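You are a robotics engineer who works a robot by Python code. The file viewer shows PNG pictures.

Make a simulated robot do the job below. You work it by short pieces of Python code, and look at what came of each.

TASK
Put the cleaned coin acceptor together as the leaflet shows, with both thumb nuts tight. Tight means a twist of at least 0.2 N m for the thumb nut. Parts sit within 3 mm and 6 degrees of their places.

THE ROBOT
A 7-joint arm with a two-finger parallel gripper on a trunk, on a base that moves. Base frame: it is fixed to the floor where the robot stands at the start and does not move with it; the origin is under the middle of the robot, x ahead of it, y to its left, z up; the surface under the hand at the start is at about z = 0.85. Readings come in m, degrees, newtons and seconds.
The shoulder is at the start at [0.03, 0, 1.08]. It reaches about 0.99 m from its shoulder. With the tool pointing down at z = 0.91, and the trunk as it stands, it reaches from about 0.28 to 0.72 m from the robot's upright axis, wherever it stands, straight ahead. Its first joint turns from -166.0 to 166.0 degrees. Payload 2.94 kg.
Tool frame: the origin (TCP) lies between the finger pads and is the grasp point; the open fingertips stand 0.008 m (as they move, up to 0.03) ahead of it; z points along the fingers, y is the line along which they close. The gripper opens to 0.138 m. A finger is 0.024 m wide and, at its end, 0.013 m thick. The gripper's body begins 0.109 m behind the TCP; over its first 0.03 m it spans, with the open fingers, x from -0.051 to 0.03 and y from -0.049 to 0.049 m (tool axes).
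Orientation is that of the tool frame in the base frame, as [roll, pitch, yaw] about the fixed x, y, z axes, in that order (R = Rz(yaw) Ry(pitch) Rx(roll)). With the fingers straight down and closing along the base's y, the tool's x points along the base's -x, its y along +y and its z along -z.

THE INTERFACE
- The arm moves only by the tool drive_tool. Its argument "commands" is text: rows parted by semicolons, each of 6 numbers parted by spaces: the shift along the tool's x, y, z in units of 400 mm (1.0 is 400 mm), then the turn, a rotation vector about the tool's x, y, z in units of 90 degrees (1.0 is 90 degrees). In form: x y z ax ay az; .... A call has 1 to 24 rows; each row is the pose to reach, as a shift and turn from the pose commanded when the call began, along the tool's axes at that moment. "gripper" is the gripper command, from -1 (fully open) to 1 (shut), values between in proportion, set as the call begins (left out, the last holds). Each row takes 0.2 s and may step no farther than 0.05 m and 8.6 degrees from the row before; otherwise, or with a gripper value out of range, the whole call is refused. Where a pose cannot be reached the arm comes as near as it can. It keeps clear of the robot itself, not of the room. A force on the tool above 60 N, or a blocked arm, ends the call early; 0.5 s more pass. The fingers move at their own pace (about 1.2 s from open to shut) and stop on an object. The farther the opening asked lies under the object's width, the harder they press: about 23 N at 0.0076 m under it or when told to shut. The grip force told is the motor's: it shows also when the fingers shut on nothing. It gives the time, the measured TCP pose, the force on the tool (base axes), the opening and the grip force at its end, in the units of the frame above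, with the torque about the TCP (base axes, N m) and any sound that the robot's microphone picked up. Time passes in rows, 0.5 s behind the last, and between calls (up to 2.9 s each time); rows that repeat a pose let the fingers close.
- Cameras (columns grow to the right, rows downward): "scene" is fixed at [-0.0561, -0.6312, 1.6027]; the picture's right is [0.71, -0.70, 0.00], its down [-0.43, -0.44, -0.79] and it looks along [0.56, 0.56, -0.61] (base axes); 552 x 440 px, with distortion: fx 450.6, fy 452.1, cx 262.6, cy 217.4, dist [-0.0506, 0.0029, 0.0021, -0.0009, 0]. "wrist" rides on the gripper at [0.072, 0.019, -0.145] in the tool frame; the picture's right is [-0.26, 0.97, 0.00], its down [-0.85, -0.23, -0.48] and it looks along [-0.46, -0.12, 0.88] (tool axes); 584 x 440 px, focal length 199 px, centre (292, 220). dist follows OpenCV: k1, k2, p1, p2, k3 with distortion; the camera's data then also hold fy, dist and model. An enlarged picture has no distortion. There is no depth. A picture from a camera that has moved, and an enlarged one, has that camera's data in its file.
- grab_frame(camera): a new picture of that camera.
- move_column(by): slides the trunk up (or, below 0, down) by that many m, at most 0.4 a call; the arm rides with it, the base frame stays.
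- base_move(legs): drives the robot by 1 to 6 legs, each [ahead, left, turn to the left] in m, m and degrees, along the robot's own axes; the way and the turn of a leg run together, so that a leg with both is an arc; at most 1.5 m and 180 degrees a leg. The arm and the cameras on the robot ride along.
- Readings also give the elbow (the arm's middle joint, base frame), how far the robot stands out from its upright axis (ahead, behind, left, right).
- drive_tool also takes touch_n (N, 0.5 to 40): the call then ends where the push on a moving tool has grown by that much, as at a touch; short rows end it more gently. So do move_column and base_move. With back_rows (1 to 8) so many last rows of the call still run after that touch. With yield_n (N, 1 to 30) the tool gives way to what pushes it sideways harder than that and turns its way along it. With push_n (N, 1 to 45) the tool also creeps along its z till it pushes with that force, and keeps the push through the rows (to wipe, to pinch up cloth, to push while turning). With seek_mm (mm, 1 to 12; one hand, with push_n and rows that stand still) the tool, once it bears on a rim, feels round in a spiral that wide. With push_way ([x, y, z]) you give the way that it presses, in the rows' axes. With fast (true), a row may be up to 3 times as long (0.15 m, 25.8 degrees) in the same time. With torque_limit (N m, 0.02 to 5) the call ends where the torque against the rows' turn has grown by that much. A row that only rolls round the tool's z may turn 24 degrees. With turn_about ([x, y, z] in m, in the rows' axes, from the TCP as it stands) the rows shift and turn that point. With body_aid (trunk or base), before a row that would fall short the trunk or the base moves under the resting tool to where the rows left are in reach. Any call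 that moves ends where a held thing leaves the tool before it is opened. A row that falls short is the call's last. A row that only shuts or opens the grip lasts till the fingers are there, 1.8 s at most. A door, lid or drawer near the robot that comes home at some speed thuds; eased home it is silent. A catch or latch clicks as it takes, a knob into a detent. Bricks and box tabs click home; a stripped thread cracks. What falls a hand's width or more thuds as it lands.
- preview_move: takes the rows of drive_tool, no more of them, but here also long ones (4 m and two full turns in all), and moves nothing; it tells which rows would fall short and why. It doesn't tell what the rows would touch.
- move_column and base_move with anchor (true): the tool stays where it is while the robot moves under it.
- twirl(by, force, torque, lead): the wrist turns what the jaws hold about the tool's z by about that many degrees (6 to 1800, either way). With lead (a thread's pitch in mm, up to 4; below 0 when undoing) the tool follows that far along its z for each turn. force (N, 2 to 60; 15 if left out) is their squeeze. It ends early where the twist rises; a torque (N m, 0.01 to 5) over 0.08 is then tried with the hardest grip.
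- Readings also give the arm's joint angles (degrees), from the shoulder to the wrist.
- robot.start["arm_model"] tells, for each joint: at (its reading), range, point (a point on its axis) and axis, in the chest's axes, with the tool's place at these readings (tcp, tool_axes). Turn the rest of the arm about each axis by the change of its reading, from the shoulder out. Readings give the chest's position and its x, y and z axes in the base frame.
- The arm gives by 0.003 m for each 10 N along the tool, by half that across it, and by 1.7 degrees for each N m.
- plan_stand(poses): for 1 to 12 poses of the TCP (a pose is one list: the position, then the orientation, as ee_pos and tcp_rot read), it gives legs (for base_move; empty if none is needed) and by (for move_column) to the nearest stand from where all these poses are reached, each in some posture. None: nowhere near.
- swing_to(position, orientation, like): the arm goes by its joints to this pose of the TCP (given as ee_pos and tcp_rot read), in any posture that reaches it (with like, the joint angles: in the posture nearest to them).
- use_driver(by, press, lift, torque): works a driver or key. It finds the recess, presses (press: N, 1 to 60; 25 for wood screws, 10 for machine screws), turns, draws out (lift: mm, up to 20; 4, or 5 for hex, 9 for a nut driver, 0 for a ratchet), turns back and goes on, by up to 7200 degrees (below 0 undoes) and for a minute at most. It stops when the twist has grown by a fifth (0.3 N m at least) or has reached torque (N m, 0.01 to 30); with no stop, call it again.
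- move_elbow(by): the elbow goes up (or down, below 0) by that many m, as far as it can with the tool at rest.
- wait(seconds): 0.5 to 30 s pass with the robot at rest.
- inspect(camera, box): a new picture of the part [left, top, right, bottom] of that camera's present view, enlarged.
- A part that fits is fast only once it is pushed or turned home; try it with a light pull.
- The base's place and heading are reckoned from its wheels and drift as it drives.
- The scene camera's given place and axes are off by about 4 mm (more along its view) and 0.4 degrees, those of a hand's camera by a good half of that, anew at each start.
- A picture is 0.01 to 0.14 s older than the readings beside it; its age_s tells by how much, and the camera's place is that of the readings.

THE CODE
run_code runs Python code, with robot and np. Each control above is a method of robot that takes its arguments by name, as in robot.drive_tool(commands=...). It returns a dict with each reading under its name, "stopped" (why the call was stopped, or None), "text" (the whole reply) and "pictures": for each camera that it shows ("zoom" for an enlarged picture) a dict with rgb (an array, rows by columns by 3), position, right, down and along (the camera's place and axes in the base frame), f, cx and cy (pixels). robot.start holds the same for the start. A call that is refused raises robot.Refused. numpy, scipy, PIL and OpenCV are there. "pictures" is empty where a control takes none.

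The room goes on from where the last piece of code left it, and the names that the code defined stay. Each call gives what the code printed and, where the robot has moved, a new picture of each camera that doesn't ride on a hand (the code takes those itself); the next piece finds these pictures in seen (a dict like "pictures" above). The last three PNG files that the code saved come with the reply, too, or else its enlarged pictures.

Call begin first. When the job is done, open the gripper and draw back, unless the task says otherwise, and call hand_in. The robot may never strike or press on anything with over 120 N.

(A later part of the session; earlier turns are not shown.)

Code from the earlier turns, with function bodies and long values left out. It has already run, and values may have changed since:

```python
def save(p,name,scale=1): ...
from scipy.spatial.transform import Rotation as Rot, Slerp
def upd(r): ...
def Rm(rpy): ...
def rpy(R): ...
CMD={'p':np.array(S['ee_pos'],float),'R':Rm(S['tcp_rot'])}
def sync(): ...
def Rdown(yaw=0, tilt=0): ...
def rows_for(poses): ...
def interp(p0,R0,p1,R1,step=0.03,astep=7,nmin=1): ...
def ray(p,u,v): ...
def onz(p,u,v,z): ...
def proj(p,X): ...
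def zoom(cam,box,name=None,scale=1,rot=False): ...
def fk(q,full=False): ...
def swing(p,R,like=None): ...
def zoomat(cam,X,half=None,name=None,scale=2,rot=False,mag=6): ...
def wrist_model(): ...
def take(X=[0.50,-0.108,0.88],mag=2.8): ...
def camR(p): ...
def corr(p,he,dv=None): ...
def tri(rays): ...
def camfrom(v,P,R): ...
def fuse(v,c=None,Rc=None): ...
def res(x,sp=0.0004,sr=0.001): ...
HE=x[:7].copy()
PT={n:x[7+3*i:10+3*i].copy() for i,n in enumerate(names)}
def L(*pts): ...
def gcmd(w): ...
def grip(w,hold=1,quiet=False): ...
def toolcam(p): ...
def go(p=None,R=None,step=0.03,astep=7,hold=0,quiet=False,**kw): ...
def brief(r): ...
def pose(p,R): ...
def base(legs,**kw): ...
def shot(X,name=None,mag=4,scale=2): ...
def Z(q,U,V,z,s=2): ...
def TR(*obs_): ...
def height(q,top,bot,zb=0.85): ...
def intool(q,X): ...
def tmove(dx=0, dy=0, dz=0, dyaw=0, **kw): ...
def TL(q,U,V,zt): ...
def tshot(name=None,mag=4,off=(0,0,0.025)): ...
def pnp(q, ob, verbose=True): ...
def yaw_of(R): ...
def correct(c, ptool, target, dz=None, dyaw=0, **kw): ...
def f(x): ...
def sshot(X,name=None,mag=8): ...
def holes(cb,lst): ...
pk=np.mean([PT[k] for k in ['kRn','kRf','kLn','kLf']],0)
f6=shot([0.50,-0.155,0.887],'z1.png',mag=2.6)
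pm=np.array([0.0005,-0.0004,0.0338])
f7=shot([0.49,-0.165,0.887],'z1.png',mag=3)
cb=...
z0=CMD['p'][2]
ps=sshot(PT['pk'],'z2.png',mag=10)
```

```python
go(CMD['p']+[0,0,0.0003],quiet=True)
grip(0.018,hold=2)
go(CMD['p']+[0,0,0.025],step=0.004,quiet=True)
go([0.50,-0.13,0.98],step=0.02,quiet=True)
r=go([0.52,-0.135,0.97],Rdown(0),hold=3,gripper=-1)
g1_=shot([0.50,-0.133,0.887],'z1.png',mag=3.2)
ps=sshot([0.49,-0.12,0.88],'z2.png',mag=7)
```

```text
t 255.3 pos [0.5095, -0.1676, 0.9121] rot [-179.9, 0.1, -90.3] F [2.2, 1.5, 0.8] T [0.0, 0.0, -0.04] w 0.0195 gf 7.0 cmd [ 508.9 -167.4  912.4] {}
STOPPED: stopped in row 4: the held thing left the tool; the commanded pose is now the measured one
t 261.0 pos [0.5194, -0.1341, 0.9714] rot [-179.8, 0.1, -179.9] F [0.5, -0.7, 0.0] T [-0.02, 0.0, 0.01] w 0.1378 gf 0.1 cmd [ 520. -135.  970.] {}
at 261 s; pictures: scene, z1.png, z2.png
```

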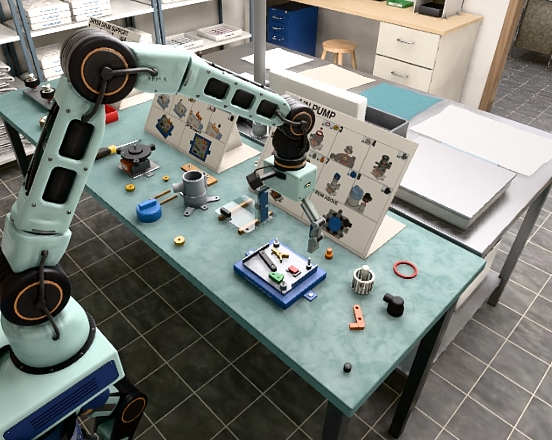

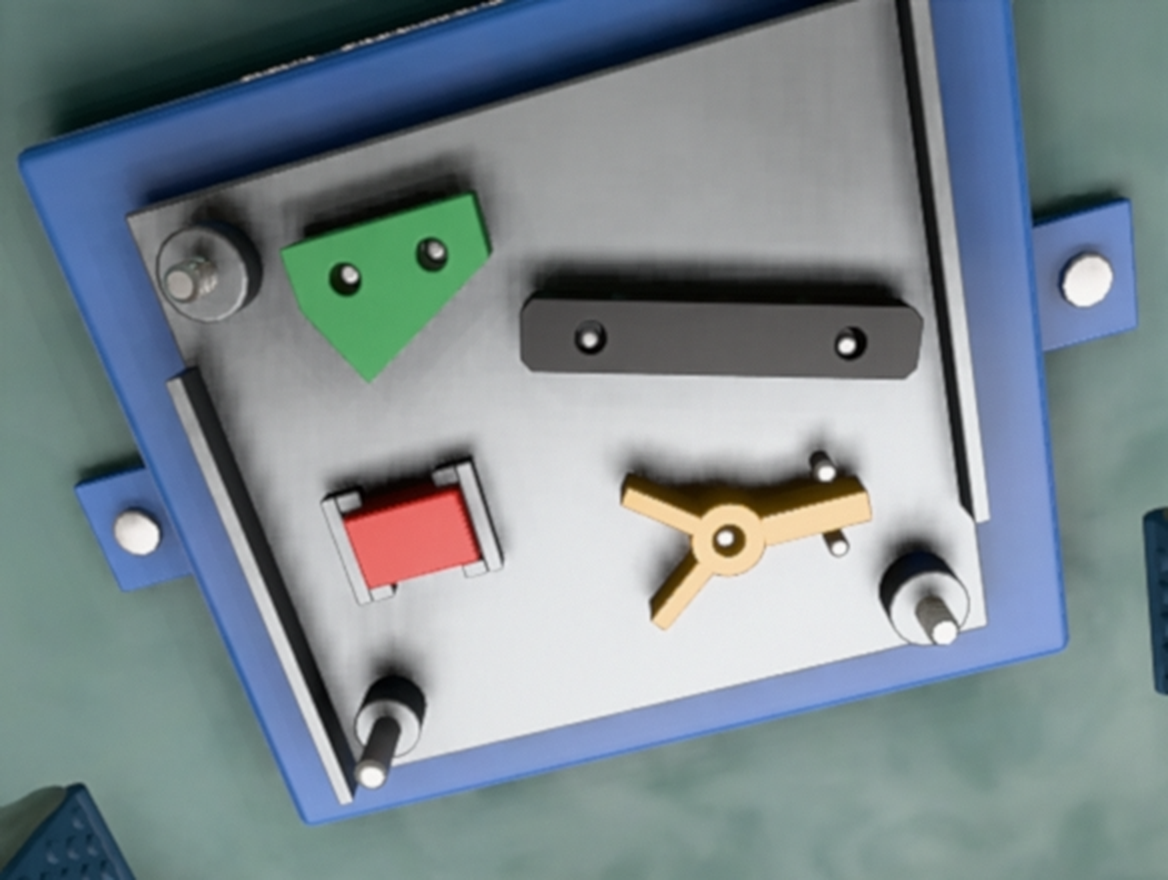

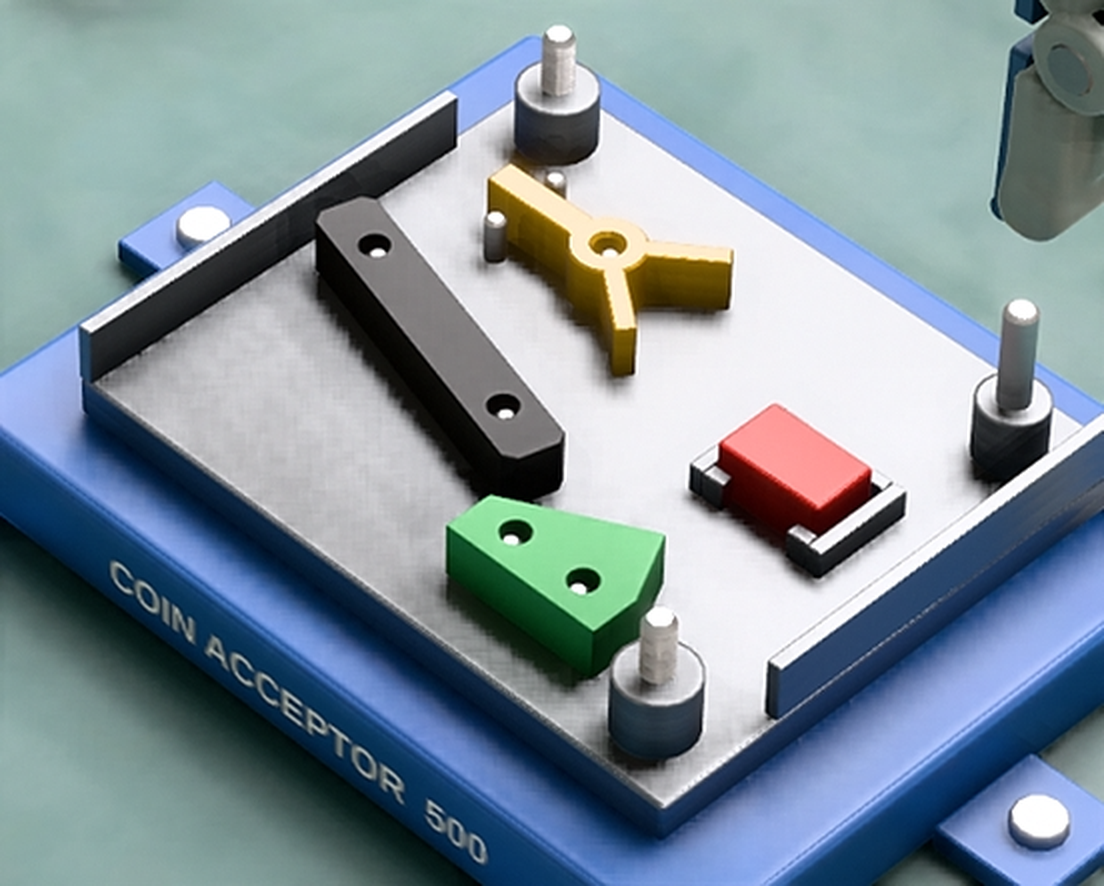

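```python
cb=pnp(g1_,dict(bR=(137,532),bL=(1087,280),sB=(179,284),post=(371,775),sA=(944,632),g2=(350,273),g1=(436,250),piv=(725,538),st1=(840,547),st2=(826,471),r1=(846,344),r2=(591,337),cB=(126,216),cA=(986,624)))
OFF=g1_['P']-cb['P']; print('offset',OFF)
print('magnet',[TR((cb,*a),(ps,*b)) for a,b in [((344,517),(817,504)),((461,486),(720,444)),((481,560),(776,403)),((371,589),(871,468))]])
print('wedge',[TR((cb,*a),(ps,*b)) for a,b in [((370,382),(664,535)),((283,251),(595,631)),((476,195),(446,526))]])
print('rail',[TR((cb,*a),(ps,*b)) for a,b in [((591,338),(504,406)),((850,343),(374,244))]])
print('cradle',[TR((cb,*a),(ps,*b)) for a,b in [((729,540),(608,243)),((869,507),(500,171))]])
print('scene check',[(k,(proj(ps,PT[k])*2).round(0)) for k in ['sA','sB','post','bL','bR']])
```

```text
pnp shift mm/mrad [-4.4  13.   -0.07 -0.27 -0.77  7.48] px rms 0.75 worst r2 2.0
offset [ 4.40135627e-03 -1.30011398e-02  6.74932666e-05]
magnet [(array([ 497.5, -166.1,  889.5]), array([0.55, 0.55])), (array([ 497.9, -144.5,  887.4]), array([0.58, 0.58])), (array([ 511.4, -144.7,  888. ]), array([0.15, 0.15])), (array([ 511.3, -166. ,  888.4]), array([0.06, 0.06]))]
wedge [(array([ 476.1, -153.6,  888.7]), array([0.02, 0.02])), (array([ 453. , -160.5,  888.4]), array([0.23, 0.23])), (array([ 452.9, -127.5,  887.9]), array([0.18, 0.18]))]
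rail [(array([ 478.6, -115. ,  888.7]), array([0.03, 0.03])), (array([490.2, -72.8, 889.3]), array([0.08, 0.08]))]
cradle [(array([518.7, -99.7, 889.3]), array([0.03, 0.03])), (array([519.1, -73.9, 888.7]), array([0.19, 0.19]))]
scene check [('sA', array([560.,  33.])), ('sB', array([658., 617.])), ('post', array([1022.,  310.])), ('bL', array([204., 224.])), ('bR', array([1040.,  817.]))]
at 261 s; pictures: none, as the robot has not moved
```

```python
go([0.52,-0.05,1.03],quiet=True,gripper=gcmd(0.1))
r=go([0.57,0.07,1.02],hold=3)
h1=shot([0.595,0.09,0.865],'z1.png',mag=3.2)
ps=sshot([0.59,0.10,0.865],'z2.png',mag=6)
```

```text
t 264.0 pos [0.5705, 0.0705, 1.019] rot [-179.8, 0.1, -179.9] F [-0.1, 0.2, -0.3] T [0.01, 0.02, -0.01] w 0.1001 gf 0.0 cmd [ 570.   70. 1020.] {}
at 264 s; pictures: scene, z1.png, z2.png
```

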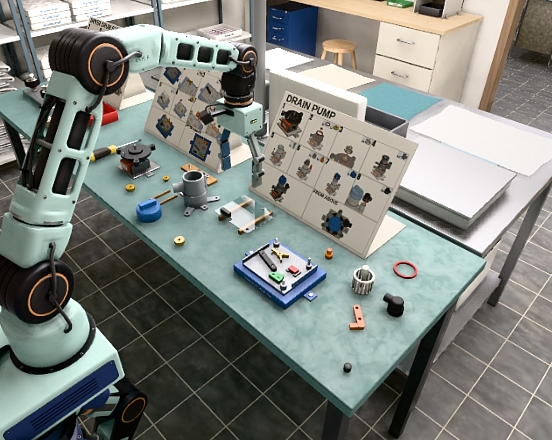

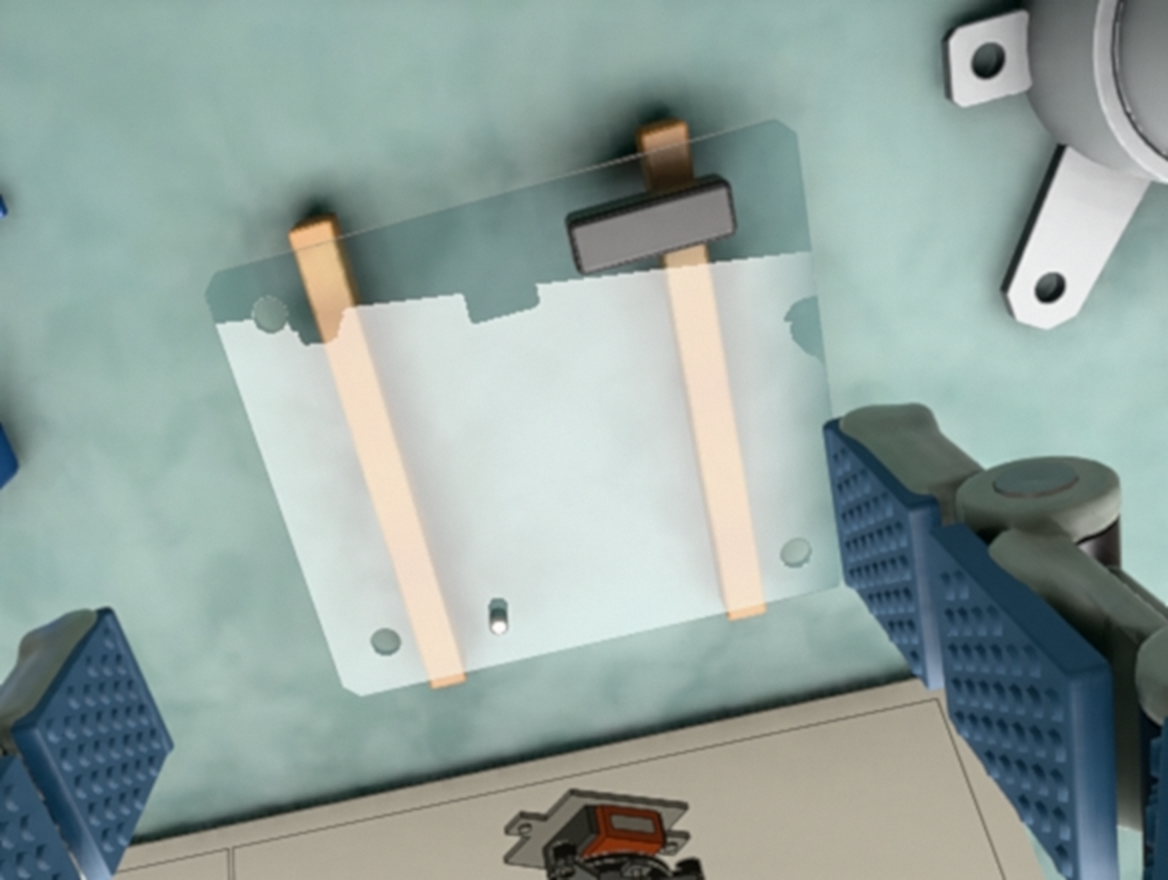

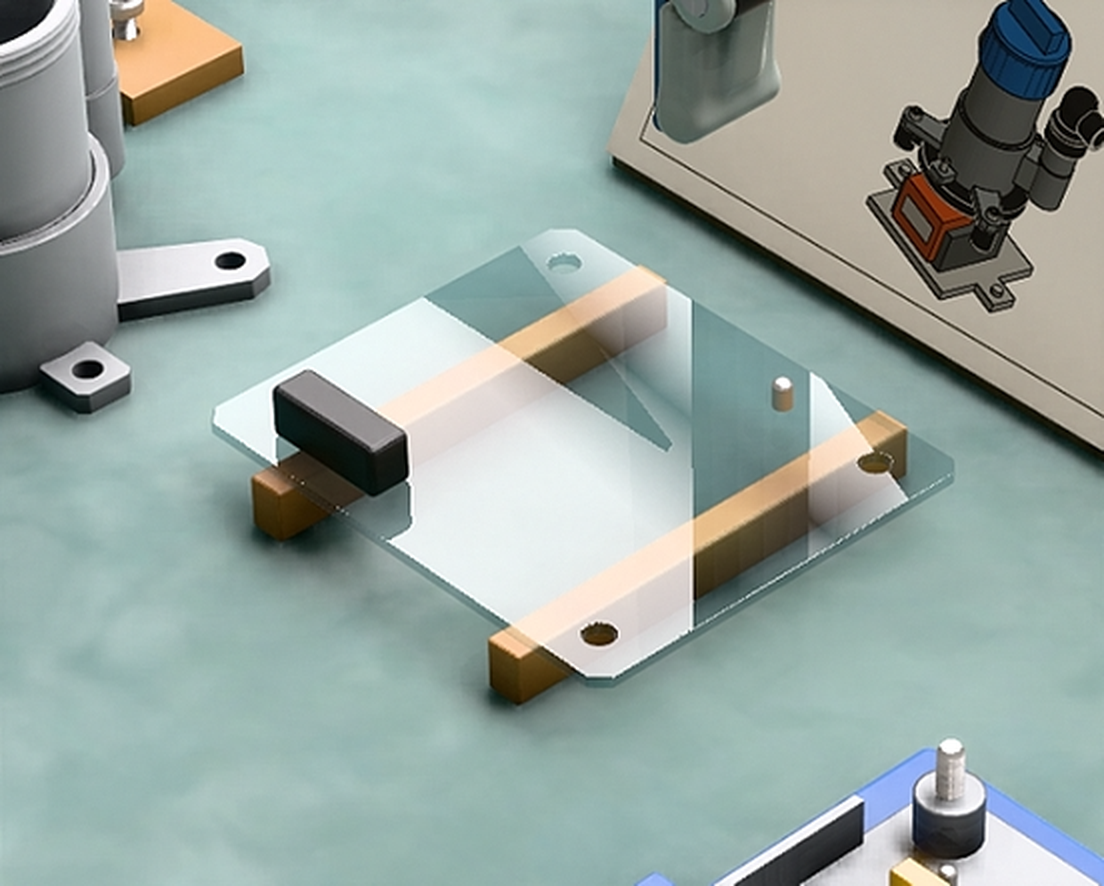

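```python
TB={'P0':g1_['P'].copy(),'P1':cb['P'].copy(),'R':Rot.from_euler('z',0.0072).as_matrix()}
def tobody(P): return TB['R']@(np.array(P)-TB['P0'])+TB['P1']
def tostand(P): return TB['R'].T@(np.array(P)-TB['P1'])+TB['P0']
def bodycam(q):
    P=tobody(q['P']);R=TB['R']@q['Rt']; c=corr(camfrom(q,P,R),HE); c['P']=P;c['Rt']=R; return c
hb=bodycam(h1)
for n,a,b in [('hB',(270,315),(599,633)),('hP',(385,641),(875,461)),('hA',(796,552),(563,262)),('pin',(499,627),(783,382)),('han1',(567,230),(372,450)),('han2',(582,273),(409,430)),('han3',(737,229),(310,369)),('han4',(729,183),(272,388))]:
    print(n,TR((hb,*a),(ps,*b)))
print(height(ps,(372,450),(372,497),0.867),height(ps,(518,668),(518,705),0.85))
```

```text
hB (array([542.2,  40.8, 867.8]), array([0.02, 0.02]))
hP (array([627.8,  42.8, 868.2]), array([0.03, 0.03]))
hA (array([629.8, 148.9, 868. ]), array([0.22, 0.22]))
pin (array([628.4,  72.9, 874. ]), array([0.23, 0.23]))
han1 (array([538.6, 110. , 881.4]), array([0.48, 0.48]))
han2 (array([548.8, 110.8, 881. ]), array([0.43, 0.43]))
han3 (array([548.4, 144.4, 880.3]), array([0.43, 0.43]))
han4 (array([538.4, 144.6, 880. ]), array([0.28, 0.28]))
(np.float64(13.1), array([ 0.5, -0.4])) (np.float64(10.4), array([ 0.2, -0.2]))
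at 264 s; pictures: none, as the robot has not moved
```

```python
hc=tostand([0.5436,0.1274,0.88]); print(hc)
grip(0.028,quiet=True)
go([hc[0],hc[1],1.0],Rdown(89.6),step=0.015,quiet=True)
r=go([hc[0],hc[1],0.925],step=0.01,hold=3); print(r['joint angles'])
h2=tshot('z1.png',mag=4,off=(0,0,0.04))
r=robot.grab_frame(camera='wrist'); w=r['pictures']['wrist']; save(w,'w.png',2)
```

```text
[0.54979126 0.11419284 0.88006749]
t 270.3 pos [0.5494, 0.1137, 0.9242] rot [180.0, -0.5, -90.7] F [0.1, -0.5, -0.1] T [0.02, 0.01, 0.0] w 0.0279 gf 0.0 cmd [549.8 114.2 925. ] {}
[-6.4, 33.9, 10.5, 90.0, -7.4, 56.8, -69.8]
at 270 s; pictures: scene, z1.png, w.png
```

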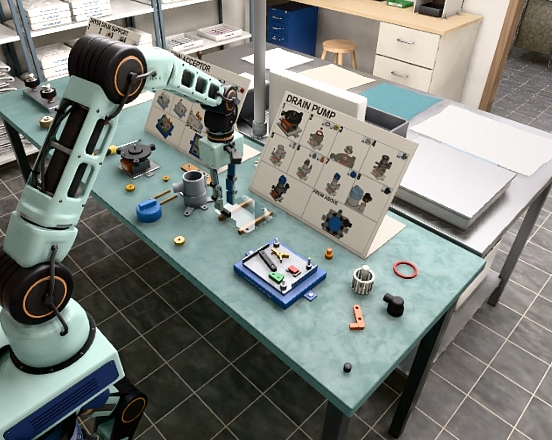

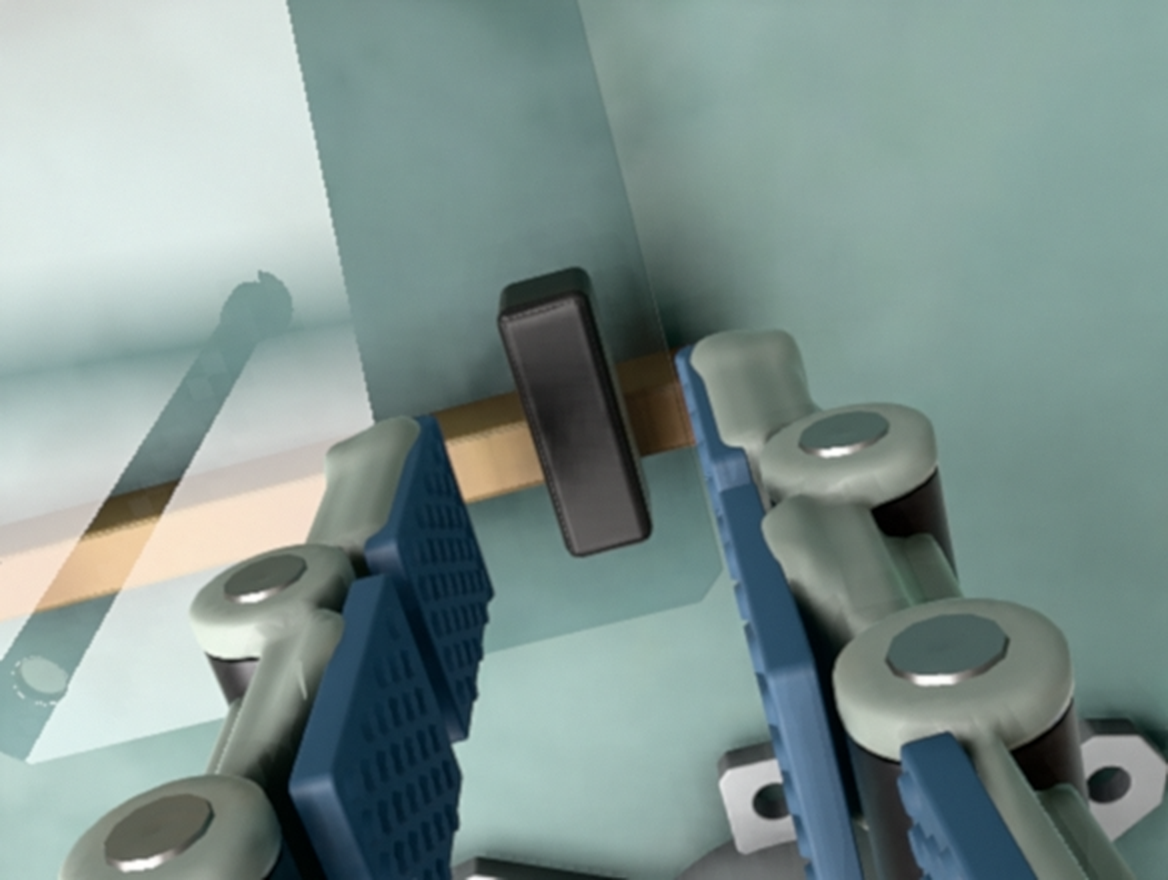

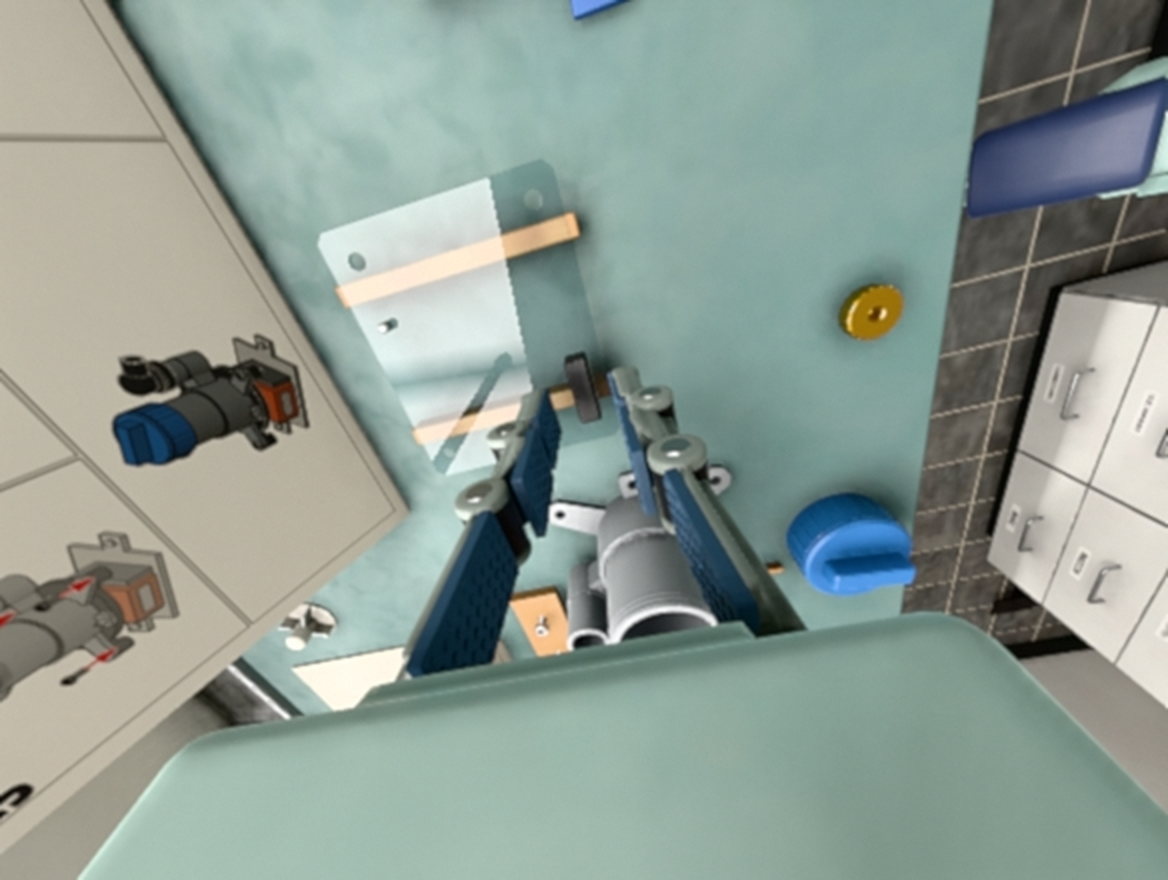

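```python
def relevel(q):
    # take the measured attitude (mean of both readings) as the bookkept one
    v=zoomat('wrist',CMD['p'],mag=4); P,R=fuse(v); CMD['R']=R; return P,R
P_,R_=relevel(h2); print(rpy(R_),P_)
zt=h2['P'][2]-0.8808
T_=[TL(h2,*uv,zt) for uv in [(497,314),(588,290),(654,538),(571,558)]]; print(T_)
m=np.mean(T_,0); ee_=TL(h2,579,0,zt+0.013)-TL(h2,719,570,zt+0.013); ang=np.degrees(np.arctan2(ee_[1],ee_[0])); print(m,ang)
yw=yaw_of(R_)-ang; print(yw)
pp=CMD['p']+R_@np.array([m[0]+4.5,m[1]+0.4,0])/1000
go([pp[0],pp[1],0.92],Rdown(yw),hold=2)
r=go([pp[0],pp[1],0.8985],step=0.003,hold=3,touch_n=3)
h3=tshot('z1.png',mag=4)
ps=sshot([0.56,0.11,0.875],'z2.png',mag=7)
```

```text
[-179.94616596   -0.41489063  -90.77271701] [0.54939586 0.11399006 0.92465018]
[array([16.5, -6.5, 44. ]), array([16.5,  4.9, 44. ]), array([-17.6,   4.8,  44. ]), array([-17.6,  -6.4,  44. ])]
[-0.55 -0.8  44.  ] 0.294199106375304
88.93308388734468
t 271.0 pos [0.5514, 0.1099, 0.9194] rot [179.9, 0.4, -90.8] F [-0.1, -0.2, -0.2] T [-0.04, -0.01, -0.01] w 0.0279 gf 0.1 cmd [550.1 110.2 920. ] {}
t 273.4 pos [0.5505, 0.1096, 0.8999] rot [-180.0, 0.3, -90.7] F [-1.4, 0.8, 0.5] T [0.03, -0.01, -0.02] w 0.0279 gf 0.0 cmd [550.1 110.2 898.5] {}
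at 273 s; pictures: scene, z1.png, z2.png
```

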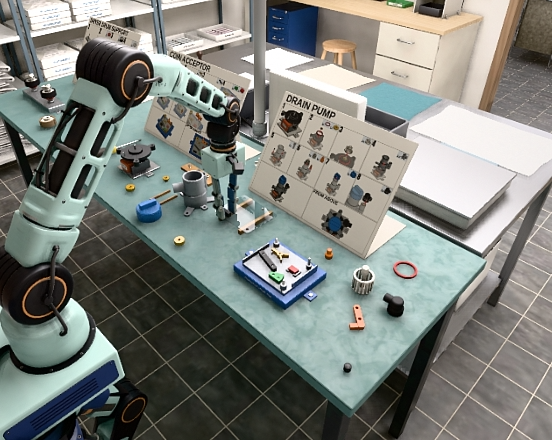

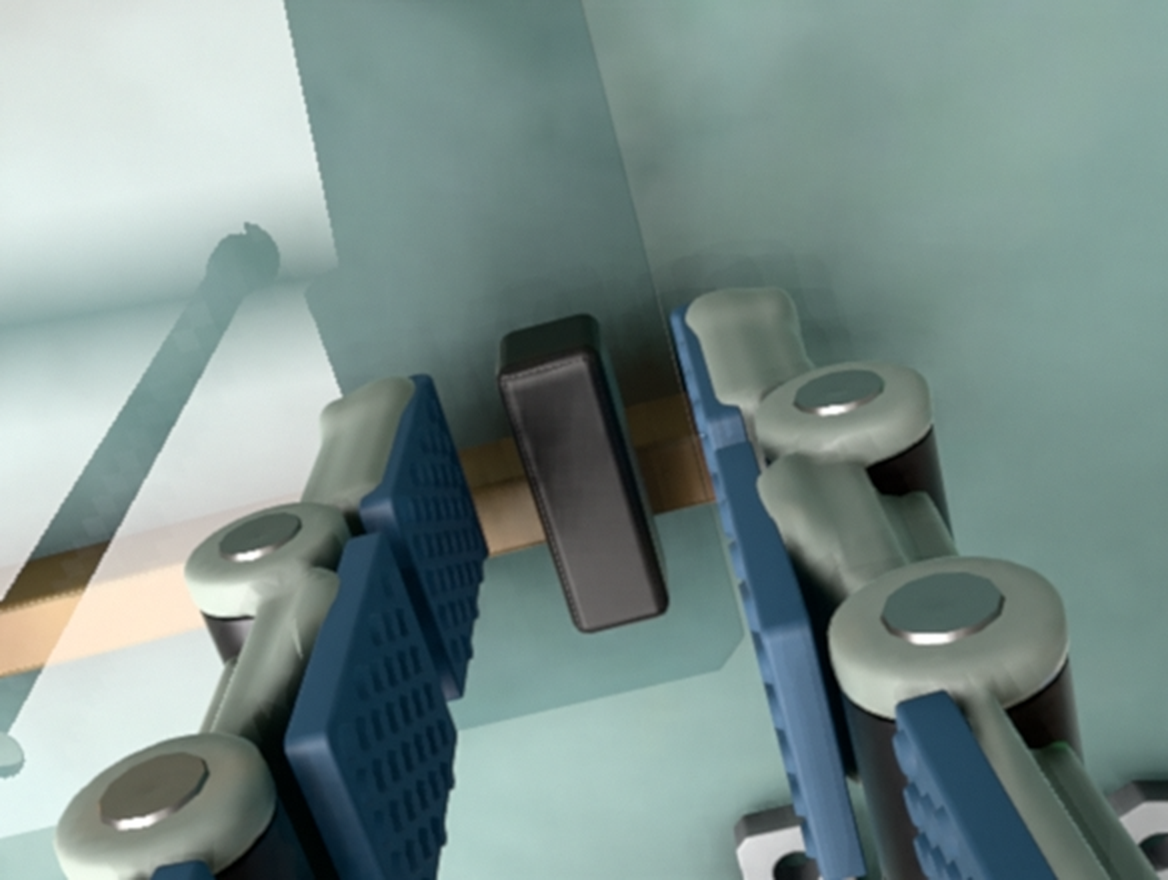

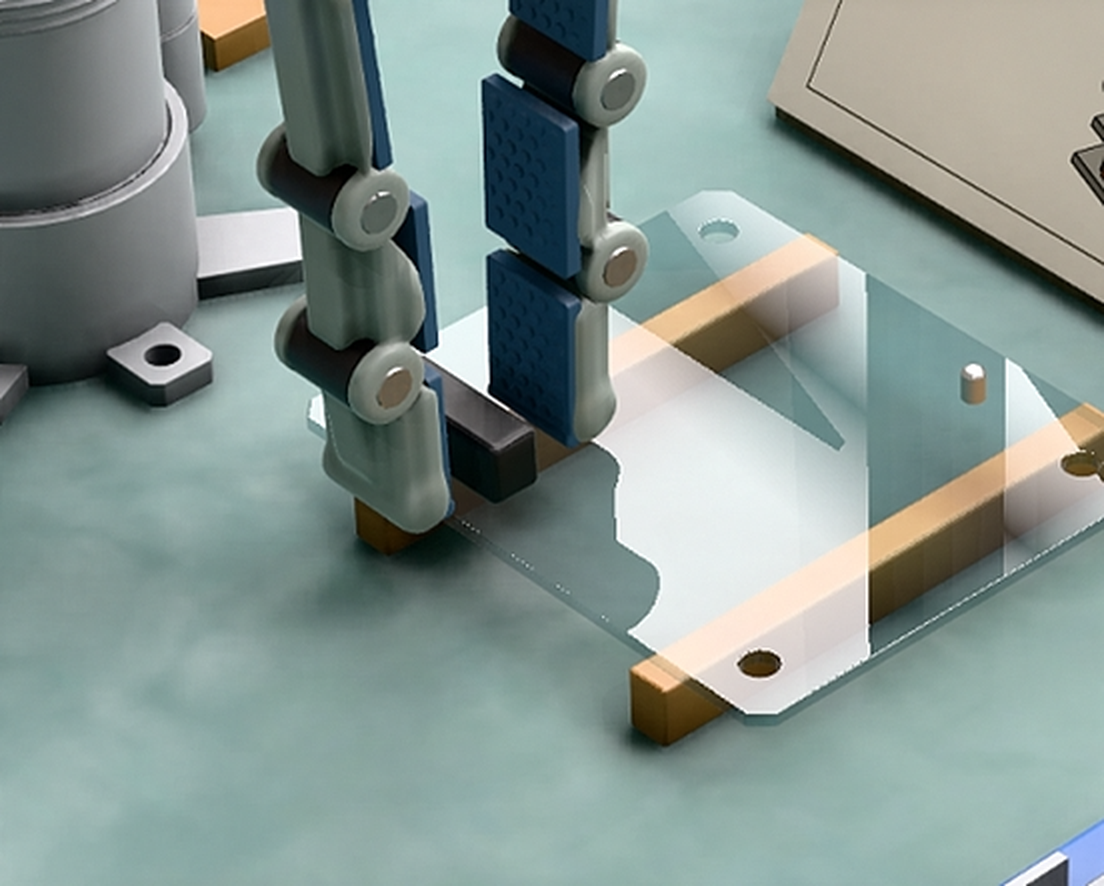

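```python
r=go(CMD['p']+[0,0,-0.001],step=0.0005,hold=1,touch_n=3)
r=grip(0,hold=3)
h4=shot([0.585,0.08,0.868],'z1.png',mag=2.2); print(h4['P'])
r=go(CMD['p']+[0,0,0.03],step=0.003,hold=3)
h5=shot([0.585,0.08,0.898],'z2.png',mag=2.2)
ps=sshot([0.585,0.095,0.895],'z3.png',mag=6)
```

```text
t 274.4 pos [0.5509, 0.111, 0.8979] rot [-180.0, 0.3, -90.7] F [-0.5, -0.8, -0.5] T [-0.01, -0.01, 0.05] w 0.0279 gf 0.0 cmd [550.1 110.2 897.5] {}
t 275.6 pos [0.5509, 0.111, 0.8979] rot [-180.0, 0.3, -90.7] F [-0.3, 0.8, -0.1] T [0.0, 0.01, 0.02] w 0.0118 gf 23.3 cmd [550.1 110.2 897.5] {}
[0.5506714  0.11036909 0.89735944]
t 278.5 pos [0.5518, 0.11, 0.9288] rot [-179.9, 0.4, -90.6] F [0.4, 0.6, -0.1] T [0.03, 0.03, -0.03] w 0.0118 gf 23.2 cmd [550.1 110.2 927.5] {}
at 279 s; pictures: scene, z1.png, z2.png, z3.png
```

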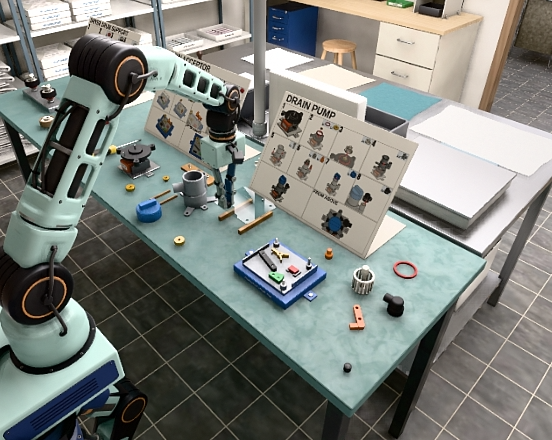

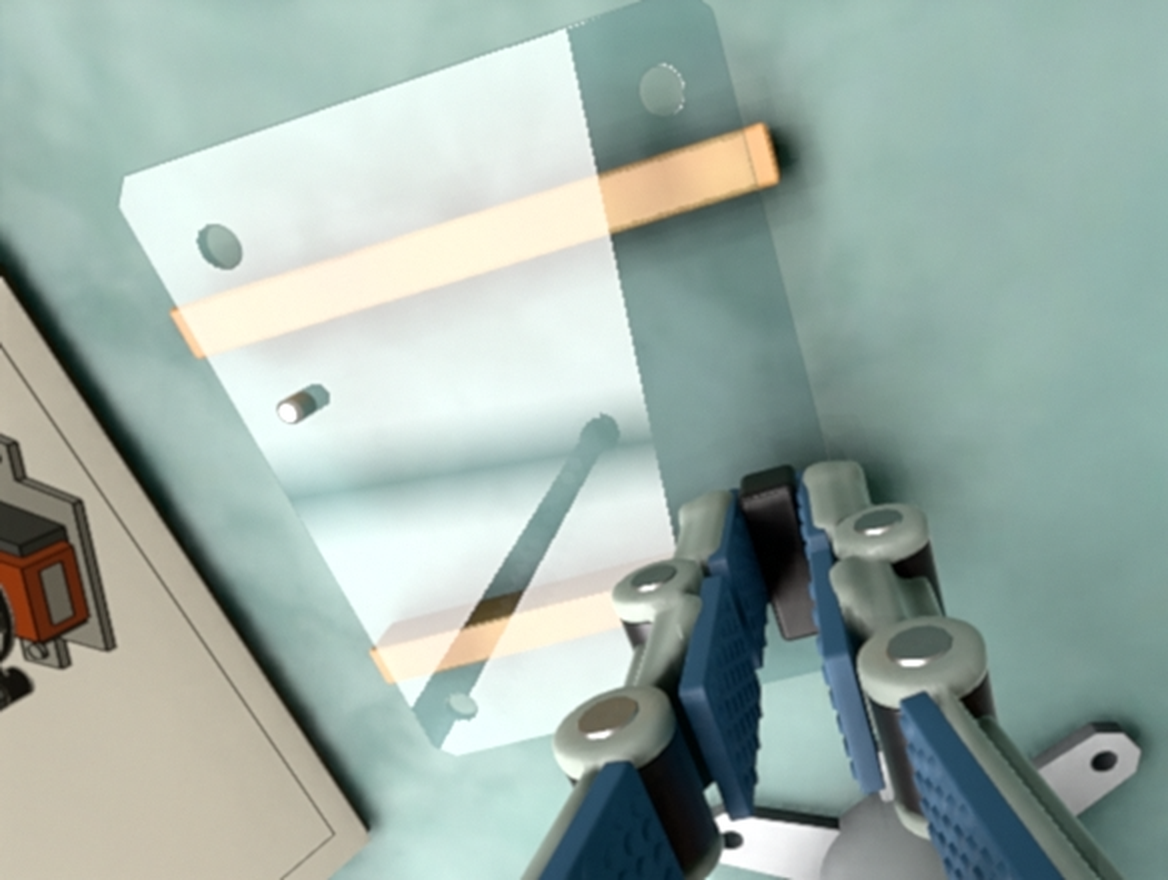

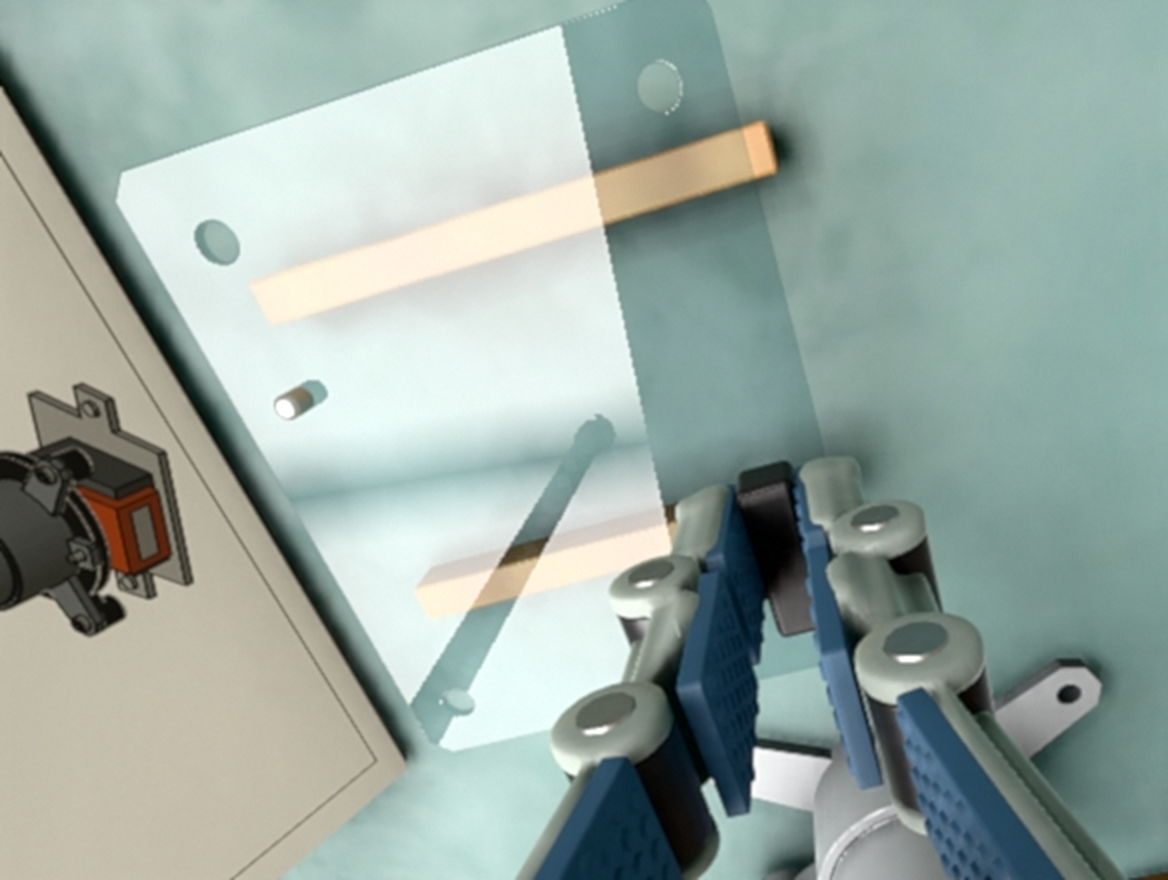

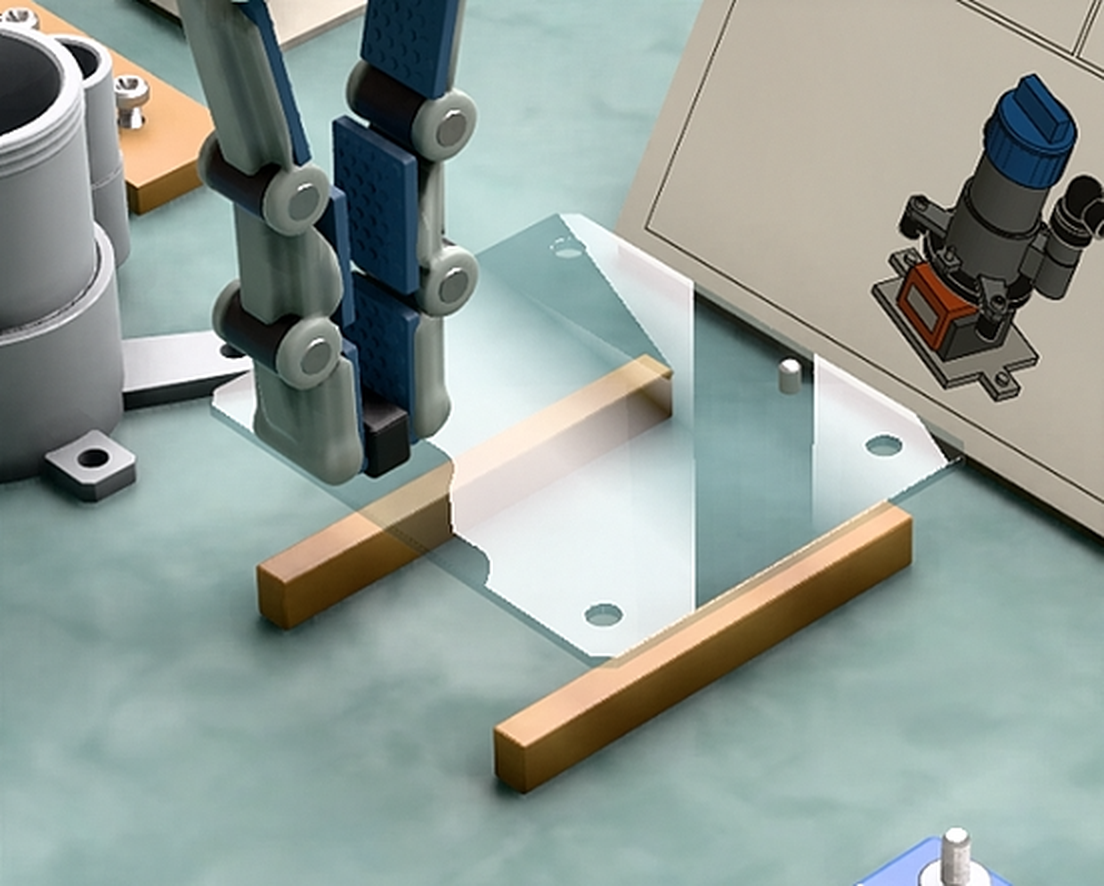

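```python
zt=0.0294
CH={k:TL(h5,*uv,zt)/1000 for k,uv in dict(sB=(660,86),post=(217,242),sA=(457,702)).items()}; print(CH)
print({k:TL(h4,*uv,zt) for k,uv in dict(sB=(663,89),post=(220,246),sA=(461,706)).items()})
for a,b in [('sA','sB'),('sA','post'),('sB','post')]: print(a,b,np.linalg.norm(CH[a]-CH[b]),np.linalg.norm((PT[a]-PT[b])[:2]))
def fit2(src,dst):
    src=np.array(src)[:,:2];dst=np.array(dst)[:,:2]; ms,md=src.mean(0),dst.mean(0); a,b=src-ms,dst-md
    th=np.arctan2((a[:,0]*b[:,1]-a[:,1]*b[:,0]).sum(),(a*b).sum()); return np.degrees(th),md-ms
ks=['sA','sB','post']
Rn=Rdown(90); th,sh=fit2([Rn@CH[k] for k in ks],[PT[k] for k in ks]); print(th)
Rn=Rdown(90+th); Pb=np.mean([PT[k]-Rn@CH[k] for k in ks],0); Ps=tostand(Pb); print(Pb,Ps)
go(CMD['p']+[0,0,0.04],step=0.008,quiet=True)
r=go([Ps[0],Ps[1],0.9675],Rdown(90+th-0.41),step=0.012,quiet=True)
r=go([Ps[0],Ps[1],0.952],step=0.005,hold=3)
h6=shot([0.50,-0.13,0.915],'z1.png',mag=2.2)
ps=sshot([0.495,-0.12,0.90],'z2.png',mag=6.5)
```

```text
{'sB': array([0.0828, 0.0006, 0.0294]), 'post': array([ 0.0804, -0.0855,  0.0294]), 'sA': array([-0.0247, -0.0867,  0.0294])}
{'sB': array([82.9,  0.7, 29.4]), 'post': array([ 80.4, -85.5,  29.4]), 'sA': array([-24.7, -86.4,  29.4])}
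sA sB 0.13848299534599906 0.1391763204516484
sA post 0.10510685039520498 0.1059030671119241
sB post 0.08613344298238636 0.08618119357952227
-0.18199499593331517
[ 0.45366501 -0.09128089  0.93379713] [ 0.45828411 -0.10383486  0.93386462]
t 285.9 pos [0.4617, -0.1049, 0.9511] rot [-180.0, 0.5, -90.3] F [0.4, 0.0, -0.4] T [-0.01, -0.01, 0.03] w 0.0118 gf 23.1 cmd [ 458.3 -103.8  952. ] {}
at 286 s; pictures: scene, z1.png, z2.png
```

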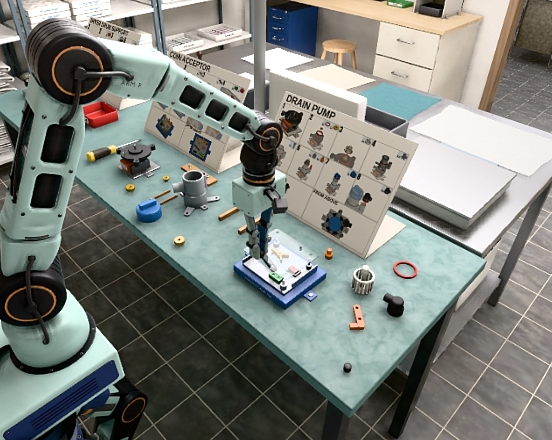

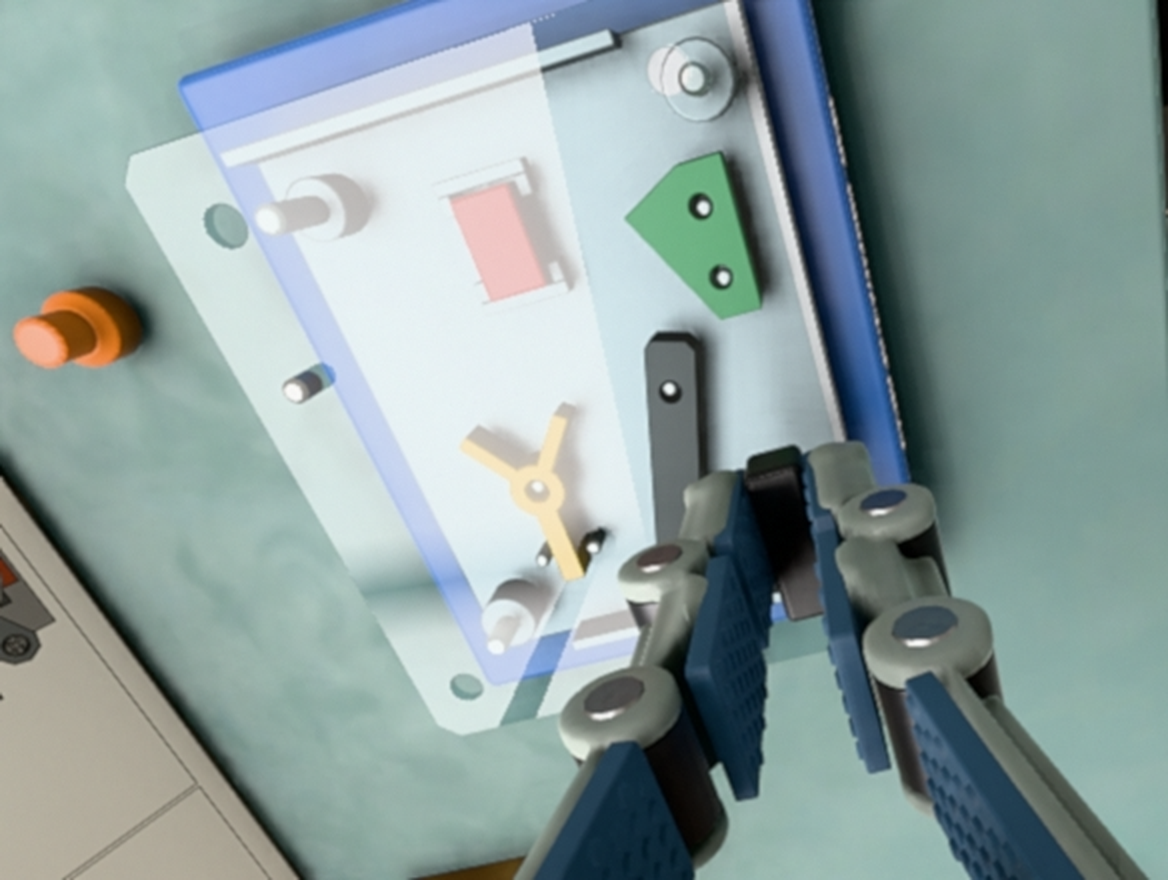

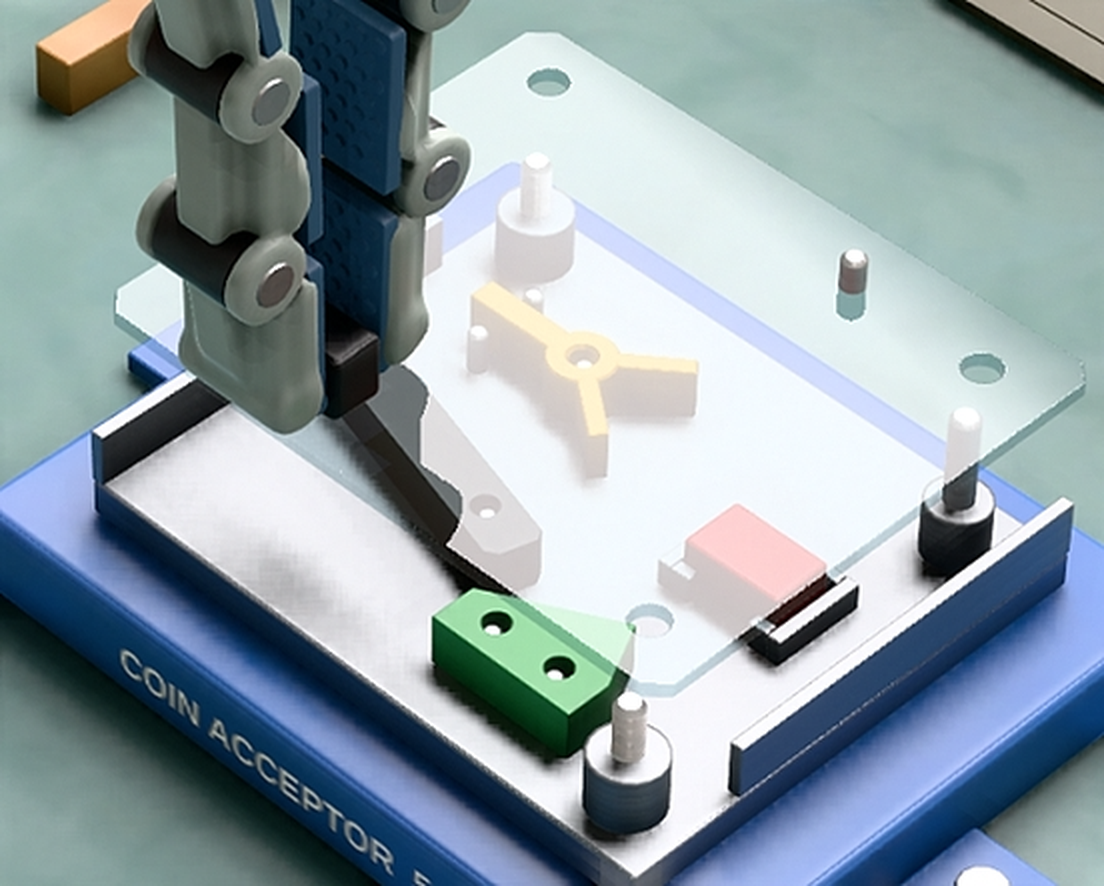

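```python
cb=pnp(h6,dict(sB=(692,77),post=(270,219),sA=(497,647),g2=(704,205),g1=(723,276),r2=(669,388),piv=(537,487),st1=(543,560),st2=(594,548)))
Hs={k:TR((cb,*a),(ps,*b))[0]/1000 for k,a,b in [('sB',(670,71),(649,618)),('post',(226,226),(982,368)),('sA',(467,686),(548,82))]}
for k in ks: print(k,((Hs[k]-PT[k])*1000).round(2),((cb['P']+cb['Rt']@CH[k]-PT[k])*1000).round(2),Hs[k][2])
th,sh=fit2([Hs[k] for k in ks],[PT[k] for k in ks]); print(th,sh, rpy(cb['Rt']))
```

```text
pnp shift mm/mrad [-4.91 12.33 -0.85 -0.67  0.55  7.15] px rms 0.89 worst piv 1.9
sA [ 1.4  -0.93 18.52] [ 1.41 -1.36 19.17] 0.9205
sB [ 2.2  -1.13 18.5 ] [ 2.05 -0.98 18.88] 0.9203
post [ 2.55 -0.65 10.19] [ 1.99 -0.57 11.23] 0.9196
-0.40252594652309803 [-0.00204859  0.00090431] [179.96275489   0.27708323 -89.98252479]
at 286 s; pictures: none, as the robot has not moved
```

```python
cen=np.mean([CH[k] for k in ks],0); tgtc=np.mean([PT[k] for k in ks],0)
def shift_about(ptool,d,dyaw,**kw):
    Rn=Rot.from_euler('z',dyaw,degrees=True).as_matrix(); a=CMD['R']@np.array(ptool)
    return go(CMD['p']+a-Rn@a+np.array(d),Rn@CMD['R'],**kw)
r=shift_about(cen,[-0.002,0.00095,-0.005],-0.38,step=0.002,hold=3)
h7=shot([0.50,-0.13,0.915],'z1.png',mag=2.2)
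ps=sshot([0.495,-0.12,0.90],'z2.png',mag=6.5)
```

```text
t 287.2 pos [0.4584, -0.1022, 0.9447] rot [180.0, 0.5, -90.8] F [0.3, 0.3, 0.0] T [0.04, 0.02, 0.01] w 0.0118 gf 22.8 cmd [ 456.6 -102.5  947. ] {}
at 287 s; pictures: scene, z1.png, z2.png
```

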